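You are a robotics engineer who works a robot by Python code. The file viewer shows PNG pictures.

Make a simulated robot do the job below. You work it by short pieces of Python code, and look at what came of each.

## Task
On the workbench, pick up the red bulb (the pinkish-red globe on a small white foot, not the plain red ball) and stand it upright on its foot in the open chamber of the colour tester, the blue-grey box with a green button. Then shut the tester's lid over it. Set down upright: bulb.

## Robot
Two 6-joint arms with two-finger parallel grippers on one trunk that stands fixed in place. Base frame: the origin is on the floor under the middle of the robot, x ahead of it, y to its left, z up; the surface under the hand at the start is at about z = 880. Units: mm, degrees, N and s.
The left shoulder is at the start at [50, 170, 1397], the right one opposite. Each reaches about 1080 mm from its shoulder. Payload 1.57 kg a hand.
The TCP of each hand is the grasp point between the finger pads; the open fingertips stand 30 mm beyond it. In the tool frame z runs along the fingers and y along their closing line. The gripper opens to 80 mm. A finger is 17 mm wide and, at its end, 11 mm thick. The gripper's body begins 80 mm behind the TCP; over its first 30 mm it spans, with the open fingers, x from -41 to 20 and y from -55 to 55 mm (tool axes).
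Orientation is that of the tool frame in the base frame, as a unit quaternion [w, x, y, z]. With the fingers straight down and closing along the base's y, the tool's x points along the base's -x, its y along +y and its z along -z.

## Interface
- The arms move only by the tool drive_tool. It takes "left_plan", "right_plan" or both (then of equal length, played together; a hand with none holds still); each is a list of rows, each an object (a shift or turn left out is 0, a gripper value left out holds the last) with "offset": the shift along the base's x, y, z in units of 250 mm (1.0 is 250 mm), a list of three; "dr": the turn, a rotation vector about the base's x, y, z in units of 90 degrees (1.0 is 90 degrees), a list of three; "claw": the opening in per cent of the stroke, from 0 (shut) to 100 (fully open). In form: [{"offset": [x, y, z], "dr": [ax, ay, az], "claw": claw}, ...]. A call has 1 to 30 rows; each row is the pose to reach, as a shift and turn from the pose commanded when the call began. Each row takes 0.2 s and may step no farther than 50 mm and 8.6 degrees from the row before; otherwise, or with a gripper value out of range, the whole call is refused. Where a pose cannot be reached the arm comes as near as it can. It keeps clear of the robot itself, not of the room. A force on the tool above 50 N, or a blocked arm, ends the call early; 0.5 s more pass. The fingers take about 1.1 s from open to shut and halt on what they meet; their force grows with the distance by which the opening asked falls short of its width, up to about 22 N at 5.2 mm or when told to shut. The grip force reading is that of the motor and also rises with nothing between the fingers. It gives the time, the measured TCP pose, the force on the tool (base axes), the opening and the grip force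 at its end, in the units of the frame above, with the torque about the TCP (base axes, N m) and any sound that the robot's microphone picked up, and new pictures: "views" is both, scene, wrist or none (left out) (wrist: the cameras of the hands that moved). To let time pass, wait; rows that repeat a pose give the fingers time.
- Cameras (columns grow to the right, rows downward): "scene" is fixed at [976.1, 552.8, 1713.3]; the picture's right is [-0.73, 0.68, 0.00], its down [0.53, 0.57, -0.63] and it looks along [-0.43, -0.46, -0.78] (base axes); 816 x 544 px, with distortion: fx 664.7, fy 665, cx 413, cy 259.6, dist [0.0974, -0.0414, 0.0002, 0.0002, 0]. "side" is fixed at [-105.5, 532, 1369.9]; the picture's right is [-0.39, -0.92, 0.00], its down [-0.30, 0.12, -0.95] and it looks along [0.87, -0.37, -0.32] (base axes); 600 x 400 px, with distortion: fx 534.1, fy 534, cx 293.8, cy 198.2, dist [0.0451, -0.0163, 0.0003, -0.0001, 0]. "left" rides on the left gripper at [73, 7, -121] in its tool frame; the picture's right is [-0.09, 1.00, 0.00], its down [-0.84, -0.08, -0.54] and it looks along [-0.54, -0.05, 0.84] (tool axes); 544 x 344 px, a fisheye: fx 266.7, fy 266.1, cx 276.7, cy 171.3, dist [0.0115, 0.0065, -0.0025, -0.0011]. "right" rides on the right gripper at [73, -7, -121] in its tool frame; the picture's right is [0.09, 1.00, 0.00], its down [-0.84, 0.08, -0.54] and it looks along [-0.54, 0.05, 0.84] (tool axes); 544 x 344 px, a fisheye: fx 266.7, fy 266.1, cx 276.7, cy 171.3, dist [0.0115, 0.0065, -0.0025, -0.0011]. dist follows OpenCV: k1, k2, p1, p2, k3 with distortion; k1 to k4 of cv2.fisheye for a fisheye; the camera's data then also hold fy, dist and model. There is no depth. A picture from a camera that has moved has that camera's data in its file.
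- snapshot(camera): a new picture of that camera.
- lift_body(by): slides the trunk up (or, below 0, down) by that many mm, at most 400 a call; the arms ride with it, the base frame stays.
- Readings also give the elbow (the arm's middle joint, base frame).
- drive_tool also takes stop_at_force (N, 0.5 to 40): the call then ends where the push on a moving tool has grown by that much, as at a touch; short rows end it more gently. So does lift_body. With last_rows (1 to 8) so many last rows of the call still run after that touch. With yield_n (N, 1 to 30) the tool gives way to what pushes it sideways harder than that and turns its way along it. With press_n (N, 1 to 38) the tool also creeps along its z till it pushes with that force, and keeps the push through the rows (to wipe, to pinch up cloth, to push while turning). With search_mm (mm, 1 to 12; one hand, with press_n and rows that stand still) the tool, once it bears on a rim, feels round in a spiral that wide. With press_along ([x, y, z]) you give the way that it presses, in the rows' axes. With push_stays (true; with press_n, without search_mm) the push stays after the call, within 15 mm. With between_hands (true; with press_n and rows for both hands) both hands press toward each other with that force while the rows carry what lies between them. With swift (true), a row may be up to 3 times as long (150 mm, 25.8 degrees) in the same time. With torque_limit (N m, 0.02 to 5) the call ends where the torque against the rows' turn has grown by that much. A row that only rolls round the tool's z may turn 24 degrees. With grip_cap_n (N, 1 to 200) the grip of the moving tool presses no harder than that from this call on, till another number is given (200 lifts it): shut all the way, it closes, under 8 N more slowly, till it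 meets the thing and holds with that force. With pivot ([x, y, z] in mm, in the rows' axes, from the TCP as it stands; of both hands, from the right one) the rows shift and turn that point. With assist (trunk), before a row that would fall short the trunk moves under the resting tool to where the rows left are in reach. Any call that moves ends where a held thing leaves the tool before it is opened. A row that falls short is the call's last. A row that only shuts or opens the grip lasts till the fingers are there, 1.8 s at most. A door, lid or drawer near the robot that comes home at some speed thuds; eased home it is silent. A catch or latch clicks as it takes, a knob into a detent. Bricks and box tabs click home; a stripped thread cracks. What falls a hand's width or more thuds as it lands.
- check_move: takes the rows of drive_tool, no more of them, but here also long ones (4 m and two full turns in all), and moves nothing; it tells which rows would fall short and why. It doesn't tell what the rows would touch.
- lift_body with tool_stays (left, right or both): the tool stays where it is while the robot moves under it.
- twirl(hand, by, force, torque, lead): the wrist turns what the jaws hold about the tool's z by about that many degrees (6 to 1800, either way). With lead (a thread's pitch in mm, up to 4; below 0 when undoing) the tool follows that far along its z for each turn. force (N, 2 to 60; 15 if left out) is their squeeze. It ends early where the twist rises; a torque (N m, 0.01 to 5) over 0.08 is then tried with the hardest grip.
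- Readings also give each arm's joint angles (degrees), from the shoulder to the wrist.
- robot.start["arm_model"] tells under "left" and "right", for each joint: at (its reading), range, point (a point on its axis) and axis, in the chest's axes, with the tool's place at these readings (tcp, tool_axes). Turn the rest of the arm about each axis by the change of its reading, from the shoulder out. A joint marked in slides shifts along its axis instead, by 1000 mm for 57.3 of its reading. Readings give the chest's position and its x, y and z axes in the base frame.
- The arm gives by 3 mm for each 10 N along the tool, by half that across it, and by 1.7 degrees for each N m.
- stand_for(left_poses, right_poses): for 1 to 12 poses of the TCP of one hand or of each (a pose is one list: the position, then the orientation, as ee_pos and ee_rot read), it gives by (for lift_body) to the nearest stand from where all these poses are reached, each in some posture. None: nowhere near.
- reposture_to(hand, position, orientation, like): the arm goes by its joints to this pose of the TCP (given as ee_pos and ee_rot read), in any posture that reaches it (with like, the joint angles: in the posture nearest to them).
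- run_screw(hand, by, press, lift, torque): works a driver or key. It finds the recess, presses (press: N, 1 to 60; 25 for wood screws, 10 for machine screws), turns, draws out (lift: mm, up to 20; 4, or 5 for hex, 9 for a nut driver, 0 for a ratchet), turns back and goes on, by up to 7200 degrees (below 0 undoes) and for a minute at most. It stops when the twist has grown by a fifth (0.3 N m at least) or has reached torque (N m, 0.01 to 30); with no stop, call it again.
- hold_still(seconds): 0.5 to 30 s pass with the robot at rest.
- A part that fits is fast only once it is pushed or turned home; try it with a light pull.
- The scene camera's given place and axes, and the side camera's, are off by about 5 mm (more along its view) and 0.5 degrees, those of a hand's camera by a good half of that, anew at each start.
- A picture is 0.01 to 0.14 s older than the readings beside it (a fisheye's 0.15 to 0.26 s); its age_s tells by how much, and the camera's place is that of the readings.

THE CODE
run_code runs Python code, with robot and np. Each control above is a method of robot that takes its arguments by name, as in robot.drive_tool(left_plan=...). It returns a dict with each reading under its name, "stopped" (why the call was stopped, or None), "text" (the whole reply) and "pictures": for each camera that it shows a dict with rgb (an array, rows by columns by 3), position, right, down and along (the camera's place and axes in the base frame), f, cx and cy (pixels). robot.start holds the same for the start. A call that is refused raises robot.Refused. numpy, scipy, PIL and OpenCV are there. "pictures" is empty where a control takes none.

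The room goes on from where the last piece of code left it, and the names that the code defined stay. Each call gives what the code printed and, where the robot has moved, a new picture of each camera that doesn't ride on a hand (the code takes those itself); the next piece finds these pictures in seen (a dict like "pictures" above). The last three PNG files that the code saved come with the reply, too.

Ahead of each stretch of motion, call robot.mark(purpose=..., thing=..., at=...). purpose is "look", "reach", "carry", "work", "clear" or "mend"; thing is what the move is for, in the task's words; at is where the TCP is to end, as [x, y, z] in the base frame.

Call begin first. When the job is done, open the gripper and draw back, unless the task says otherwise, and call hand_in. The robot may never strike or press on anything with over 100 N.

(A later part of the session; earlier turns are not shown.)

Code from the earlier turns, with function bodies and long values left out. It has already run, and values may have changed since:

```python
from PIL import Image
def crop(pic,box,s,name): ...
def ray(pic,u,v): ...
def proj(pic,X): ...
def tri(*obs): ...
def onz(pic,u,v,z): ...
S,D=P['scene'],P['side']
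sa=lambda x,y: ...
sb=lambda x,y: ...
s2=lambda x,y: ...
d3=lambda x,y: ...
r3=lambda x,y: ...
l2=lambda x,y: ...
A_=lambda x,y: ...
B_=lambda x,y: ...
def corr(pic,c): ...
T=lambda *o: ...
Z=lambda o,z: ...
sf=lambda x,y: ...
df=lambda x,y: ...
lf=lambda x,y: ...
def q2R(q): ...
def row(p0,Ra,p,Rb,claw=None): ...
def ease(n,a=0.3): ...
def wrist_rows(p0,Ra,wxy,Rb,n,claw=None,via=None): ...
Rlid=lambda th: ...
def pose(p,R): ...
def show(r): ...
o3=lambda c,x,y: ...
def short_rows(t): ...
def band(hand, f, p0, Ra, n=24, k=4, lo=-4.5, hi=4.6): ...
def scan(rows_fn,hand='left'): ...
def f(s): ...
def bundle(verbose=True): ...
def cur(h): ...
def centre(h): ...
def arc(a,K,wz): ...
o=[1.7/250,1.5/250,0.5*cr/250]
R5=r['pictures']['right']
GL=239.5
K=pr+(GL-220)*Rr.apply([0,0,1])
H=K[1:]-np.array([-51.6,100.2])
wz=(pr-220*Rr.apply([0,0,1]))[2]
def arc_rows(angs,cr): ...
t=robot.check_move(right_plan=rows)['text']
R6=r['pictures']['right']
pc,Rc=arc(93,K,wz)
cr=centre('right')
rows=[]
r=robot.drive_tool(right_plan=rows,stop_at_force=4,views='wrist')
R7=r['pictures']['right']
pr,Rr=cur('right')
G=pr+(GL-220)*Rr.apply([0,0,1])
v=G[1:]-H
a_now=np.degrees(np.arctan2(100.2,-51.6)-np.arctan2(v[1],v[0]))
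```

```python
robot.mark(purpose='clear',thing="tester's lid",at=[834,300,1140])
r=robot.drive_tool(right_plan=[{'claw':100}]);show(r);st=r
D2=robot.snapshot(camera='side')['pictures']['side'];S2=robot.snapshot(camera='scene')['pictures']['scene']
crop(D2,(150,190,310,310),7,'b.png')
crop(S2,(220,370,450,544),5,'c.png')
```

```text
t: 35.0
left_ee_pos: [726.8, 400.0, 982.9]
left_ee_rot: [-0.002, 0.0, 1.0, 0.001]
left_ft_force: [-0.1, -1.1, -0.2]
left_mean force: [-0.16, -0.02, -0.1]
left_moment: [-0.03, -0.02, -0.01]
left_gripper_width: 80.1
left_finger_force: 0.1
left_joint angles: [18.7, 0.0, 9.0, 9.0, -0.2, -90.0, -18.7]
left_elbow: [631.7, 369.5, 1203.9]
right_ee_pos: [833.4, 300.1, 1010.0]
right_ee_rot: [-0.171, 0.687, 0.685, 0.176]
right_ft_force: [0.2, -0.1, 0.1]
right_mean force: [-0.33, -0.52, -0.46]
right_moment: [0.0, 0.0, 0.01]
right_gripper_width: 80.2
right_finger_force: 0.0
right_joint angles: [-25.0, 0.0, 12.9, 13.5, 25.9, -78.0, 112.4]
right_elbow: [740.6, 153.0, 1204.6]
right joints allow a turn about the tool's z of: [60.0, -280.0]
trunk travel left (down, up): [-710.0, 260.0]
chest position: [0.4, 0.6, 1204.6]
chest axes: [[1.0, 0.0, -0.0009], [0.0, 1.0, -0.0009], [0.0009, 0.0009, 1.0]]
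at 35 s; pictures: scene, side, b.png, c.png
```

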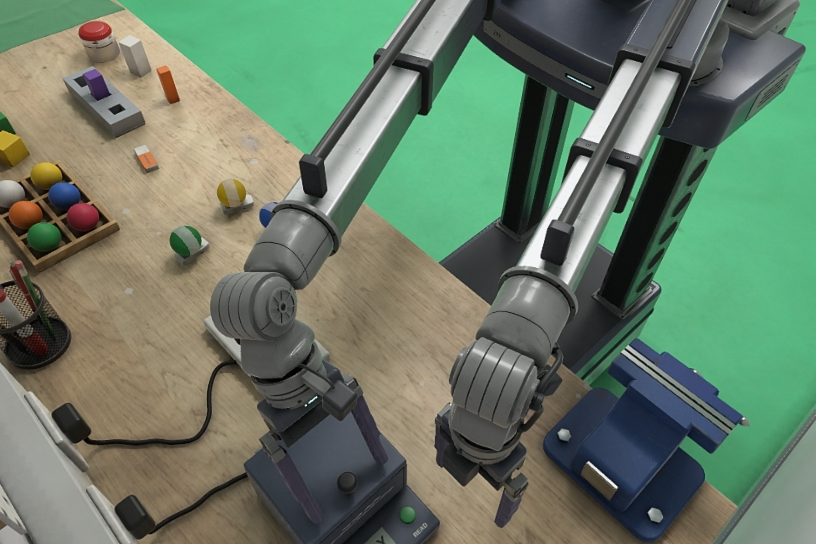

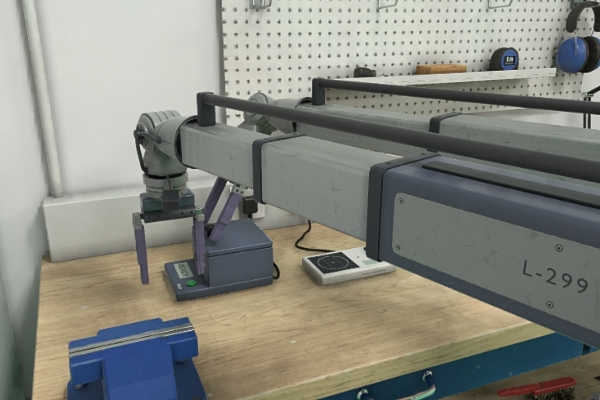

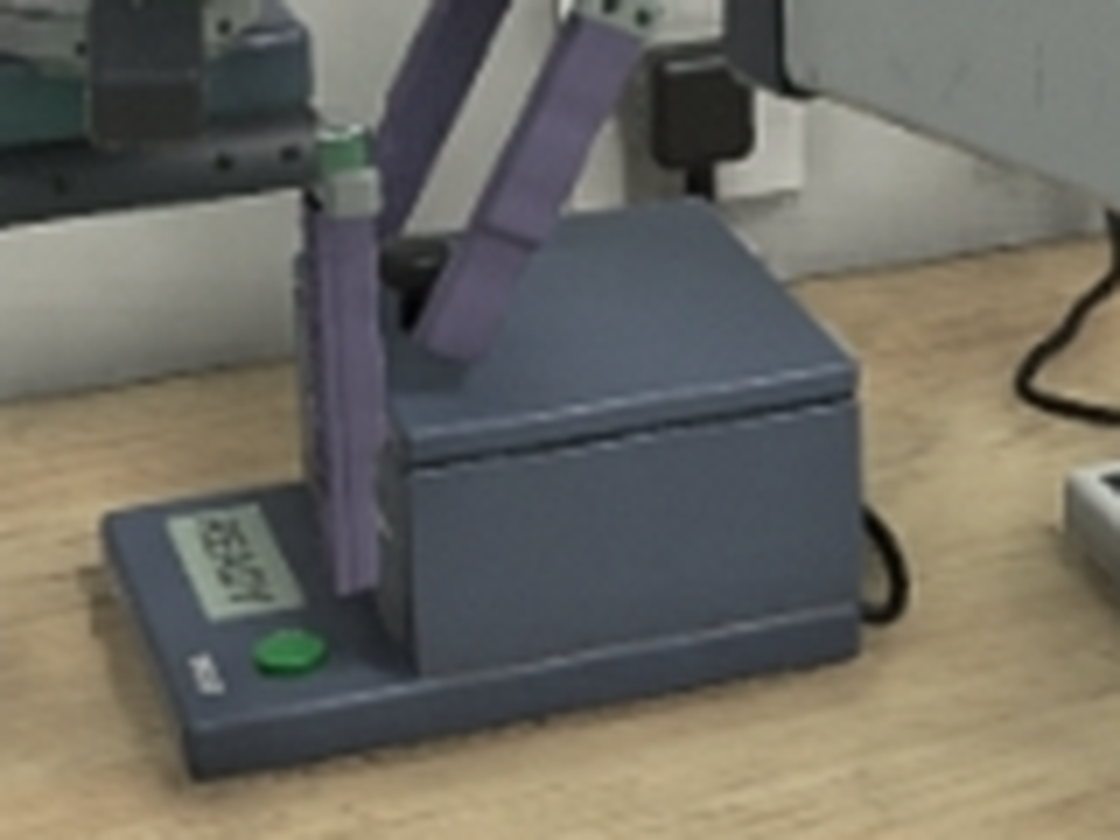

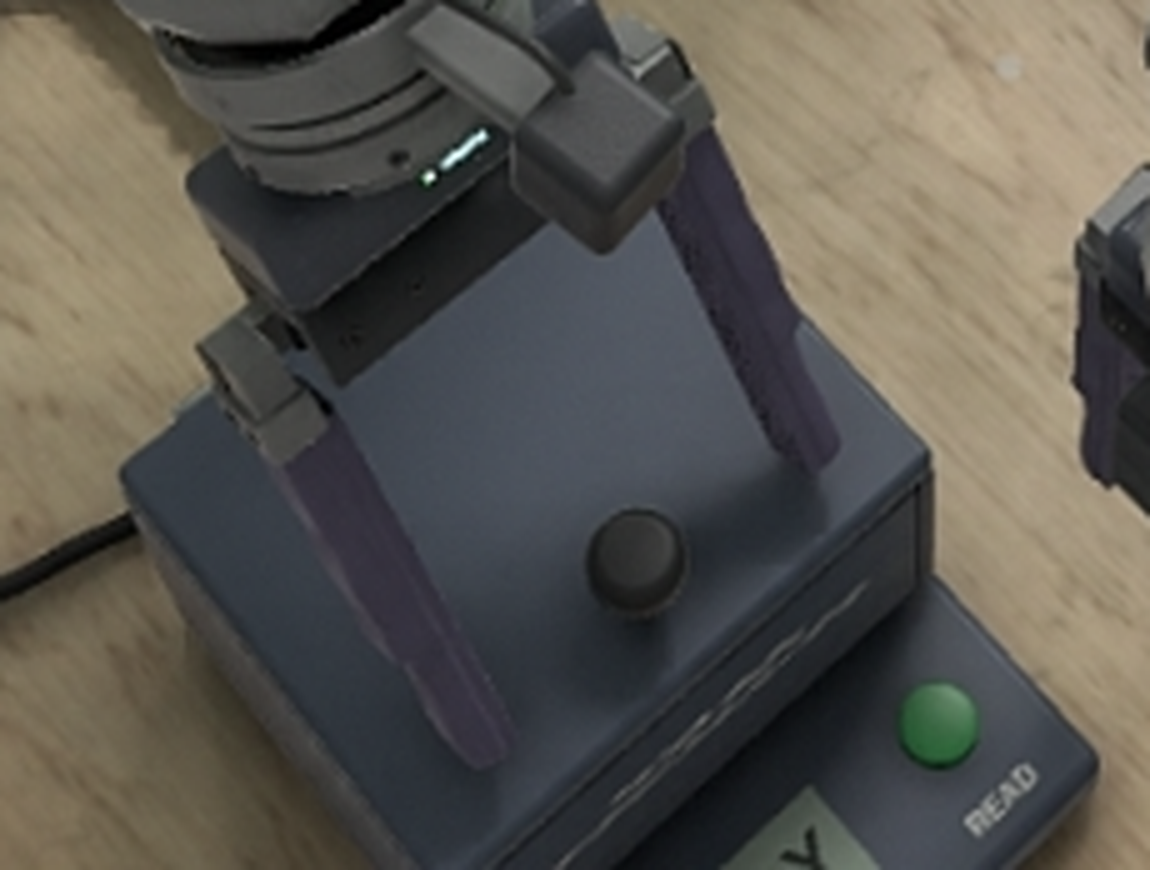

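```python
robot.mark(purpose='clear',thing="tester's lid",at=[834,300,1150])
r=robot.lift_body(by=140);show(r);st=r
D2=robot.snapshot(camera='side')['pictures']['side'];S2=robot.snapshot(camera='scene')['pictures']['scene']
crop(D2,(150,190,310,310),7,'b.png')
Image.blend(Image.fromarray(S['rgb']),Image.fromarray(S2['rgb']),0.5).resize((1632,1088),Image.LANCZOS).save('c.png')
```

```text
t: 37.2
left_ee_pos: [728.1, 400.8, 1122.7]
left_ee_rot: [-0.002, 0.0, 1.0, 0.001]
left_ft_force: [0.0, 0.2, -0.5]
left_moment: [-0.03, -0.01, -0.03]
left_gripper_width: 80.1
left_finger_force: 0.1
left_joint angles: [18.7, 0.0, 9.0, 9.0, -0.2, -90.0, -18.7]
left_elbow: [630.4, 367.0, 1343.8]
right_ee_pos: [834.2, 300.1, 1148.6]
right_ee_rot: [-0.17, 0.687, 0.685, 0.175]
right_ft_force: [0.1, 0.0, -0.8]
right_moment: [0.02, -0.03, 0.01]
right_gripper_width: 80.2
right_finger_force: 0.0
right_joint angles: [-25.0, 0.0, 12.9, 13.5, 25.8, -78.0, 112.4]
right_elbow: [740.6, 151.5, 1346.8]
trunk travel left (down, up): [-850.0, 120.0]
chest position: [1.4, 1.5, 1344.5]
chest axes: [[1.0, 0.0, -0.001], [0.0, 1.0, -0.0009], [0.001, 0.0009, 1.0]]
at 37 s; pictures: scene, side, b.png, c.png
```

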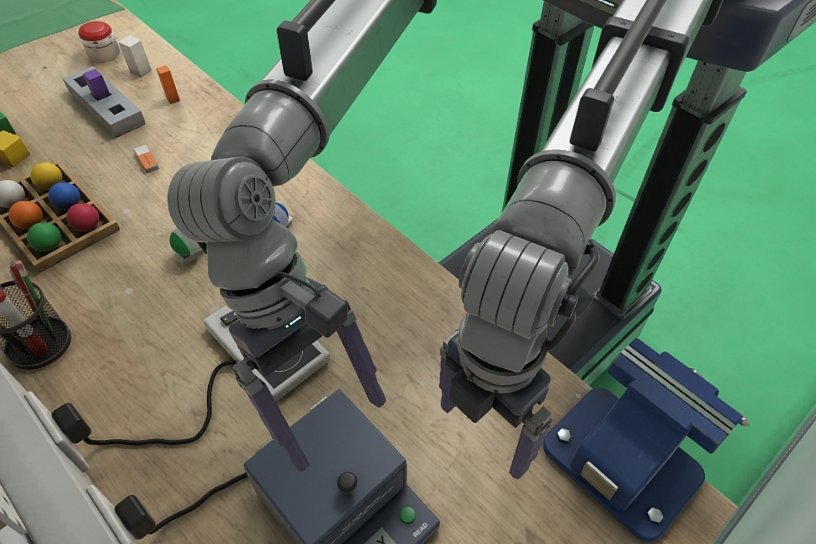

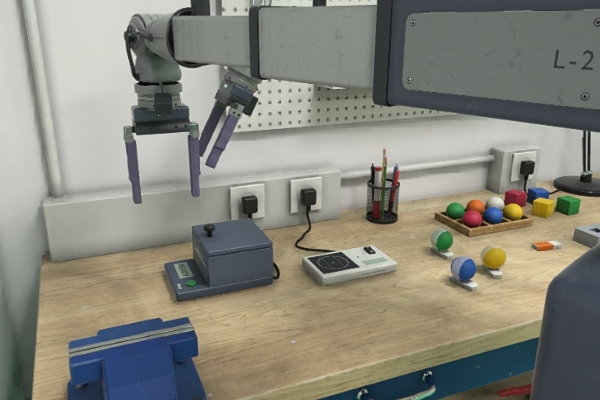

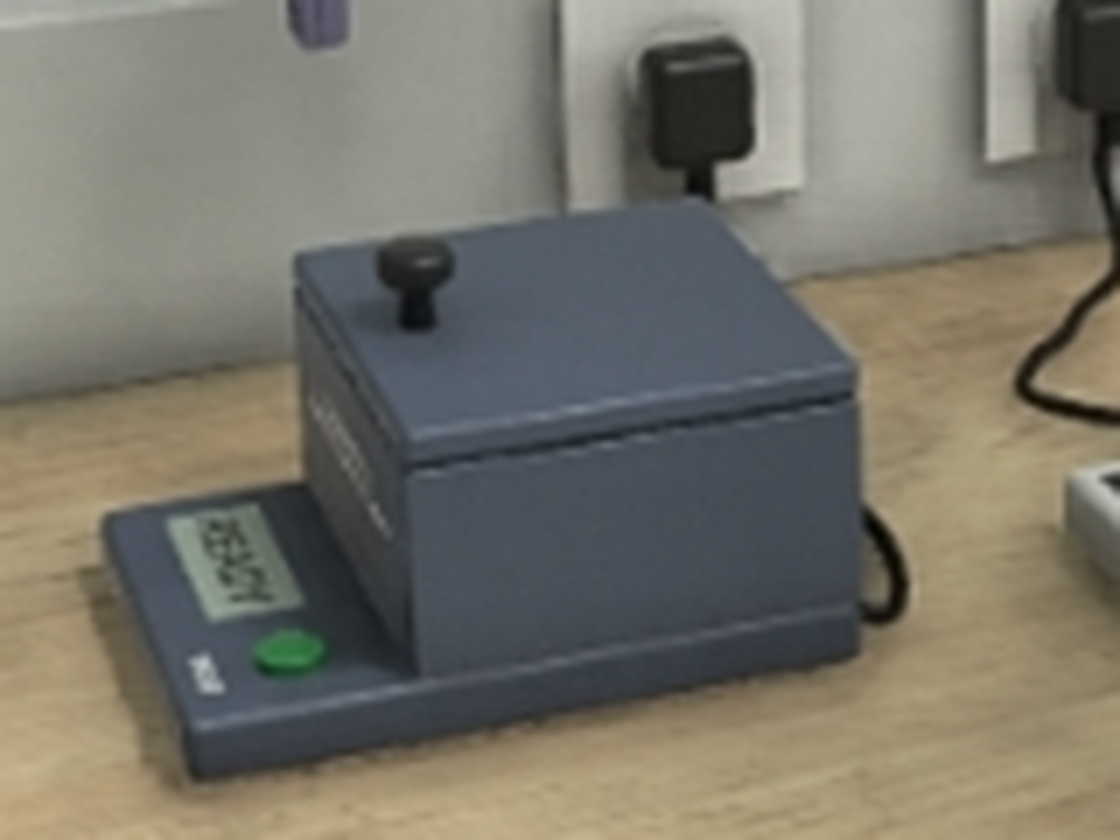

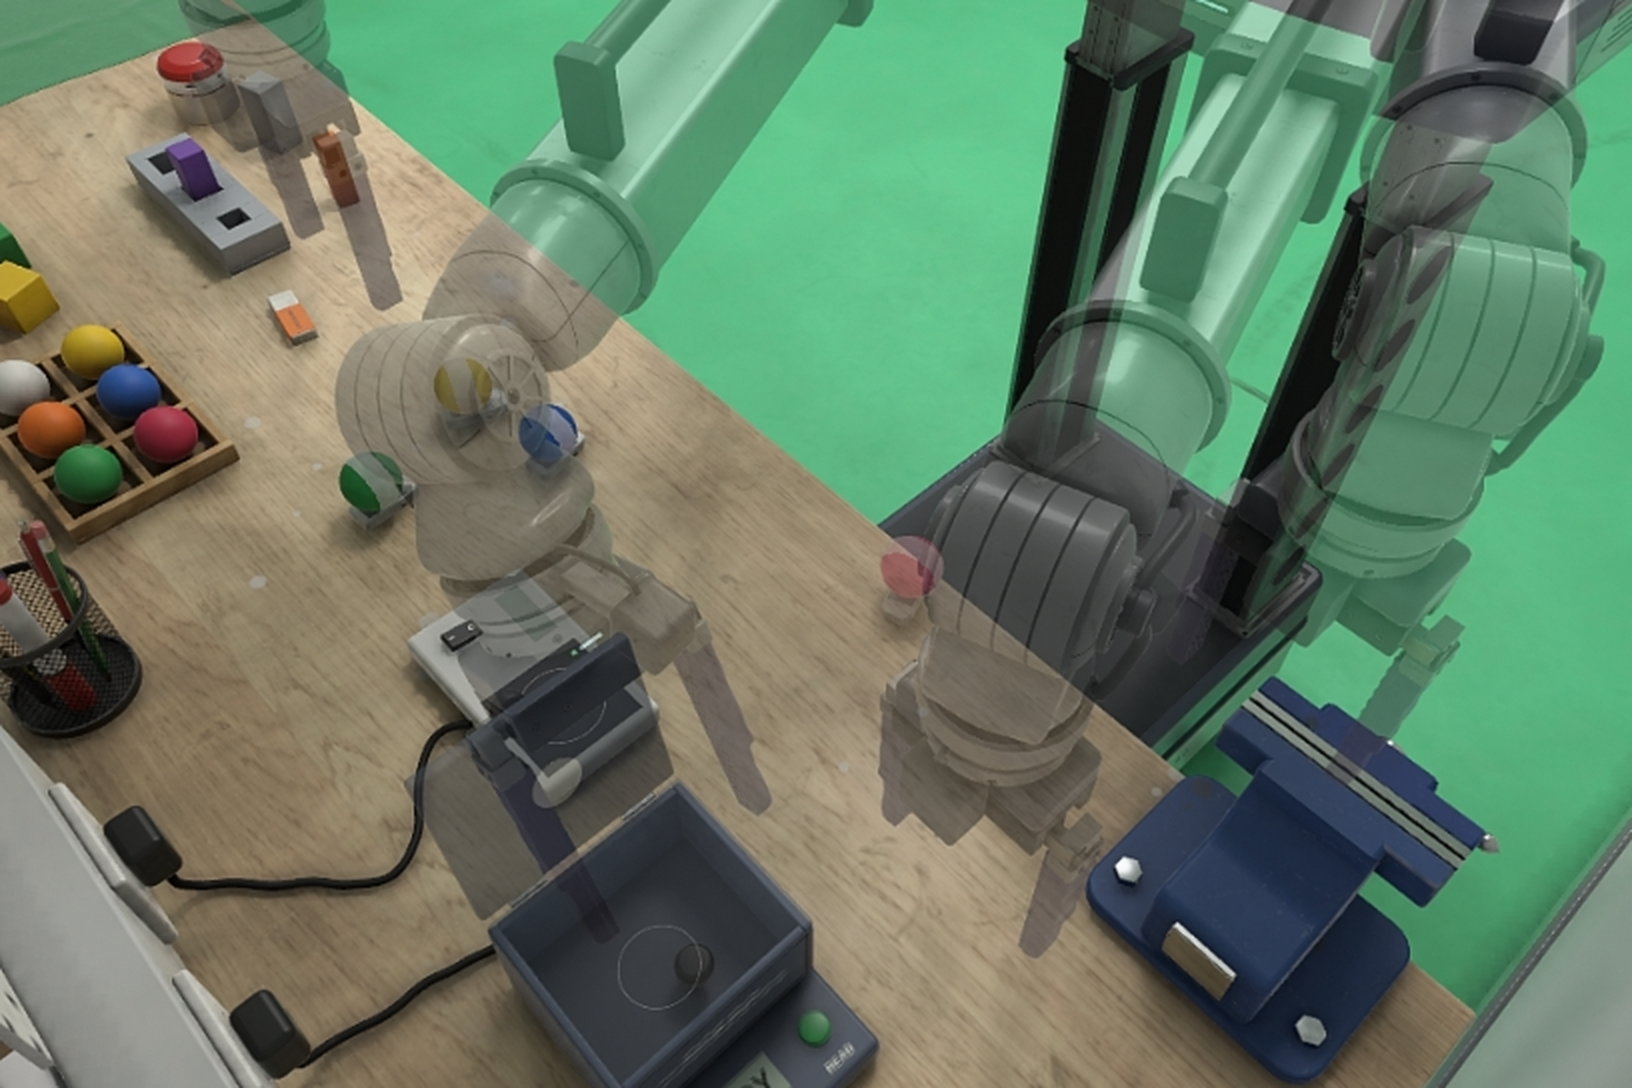

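Request:
hand_in()

```text
Handed in.
```

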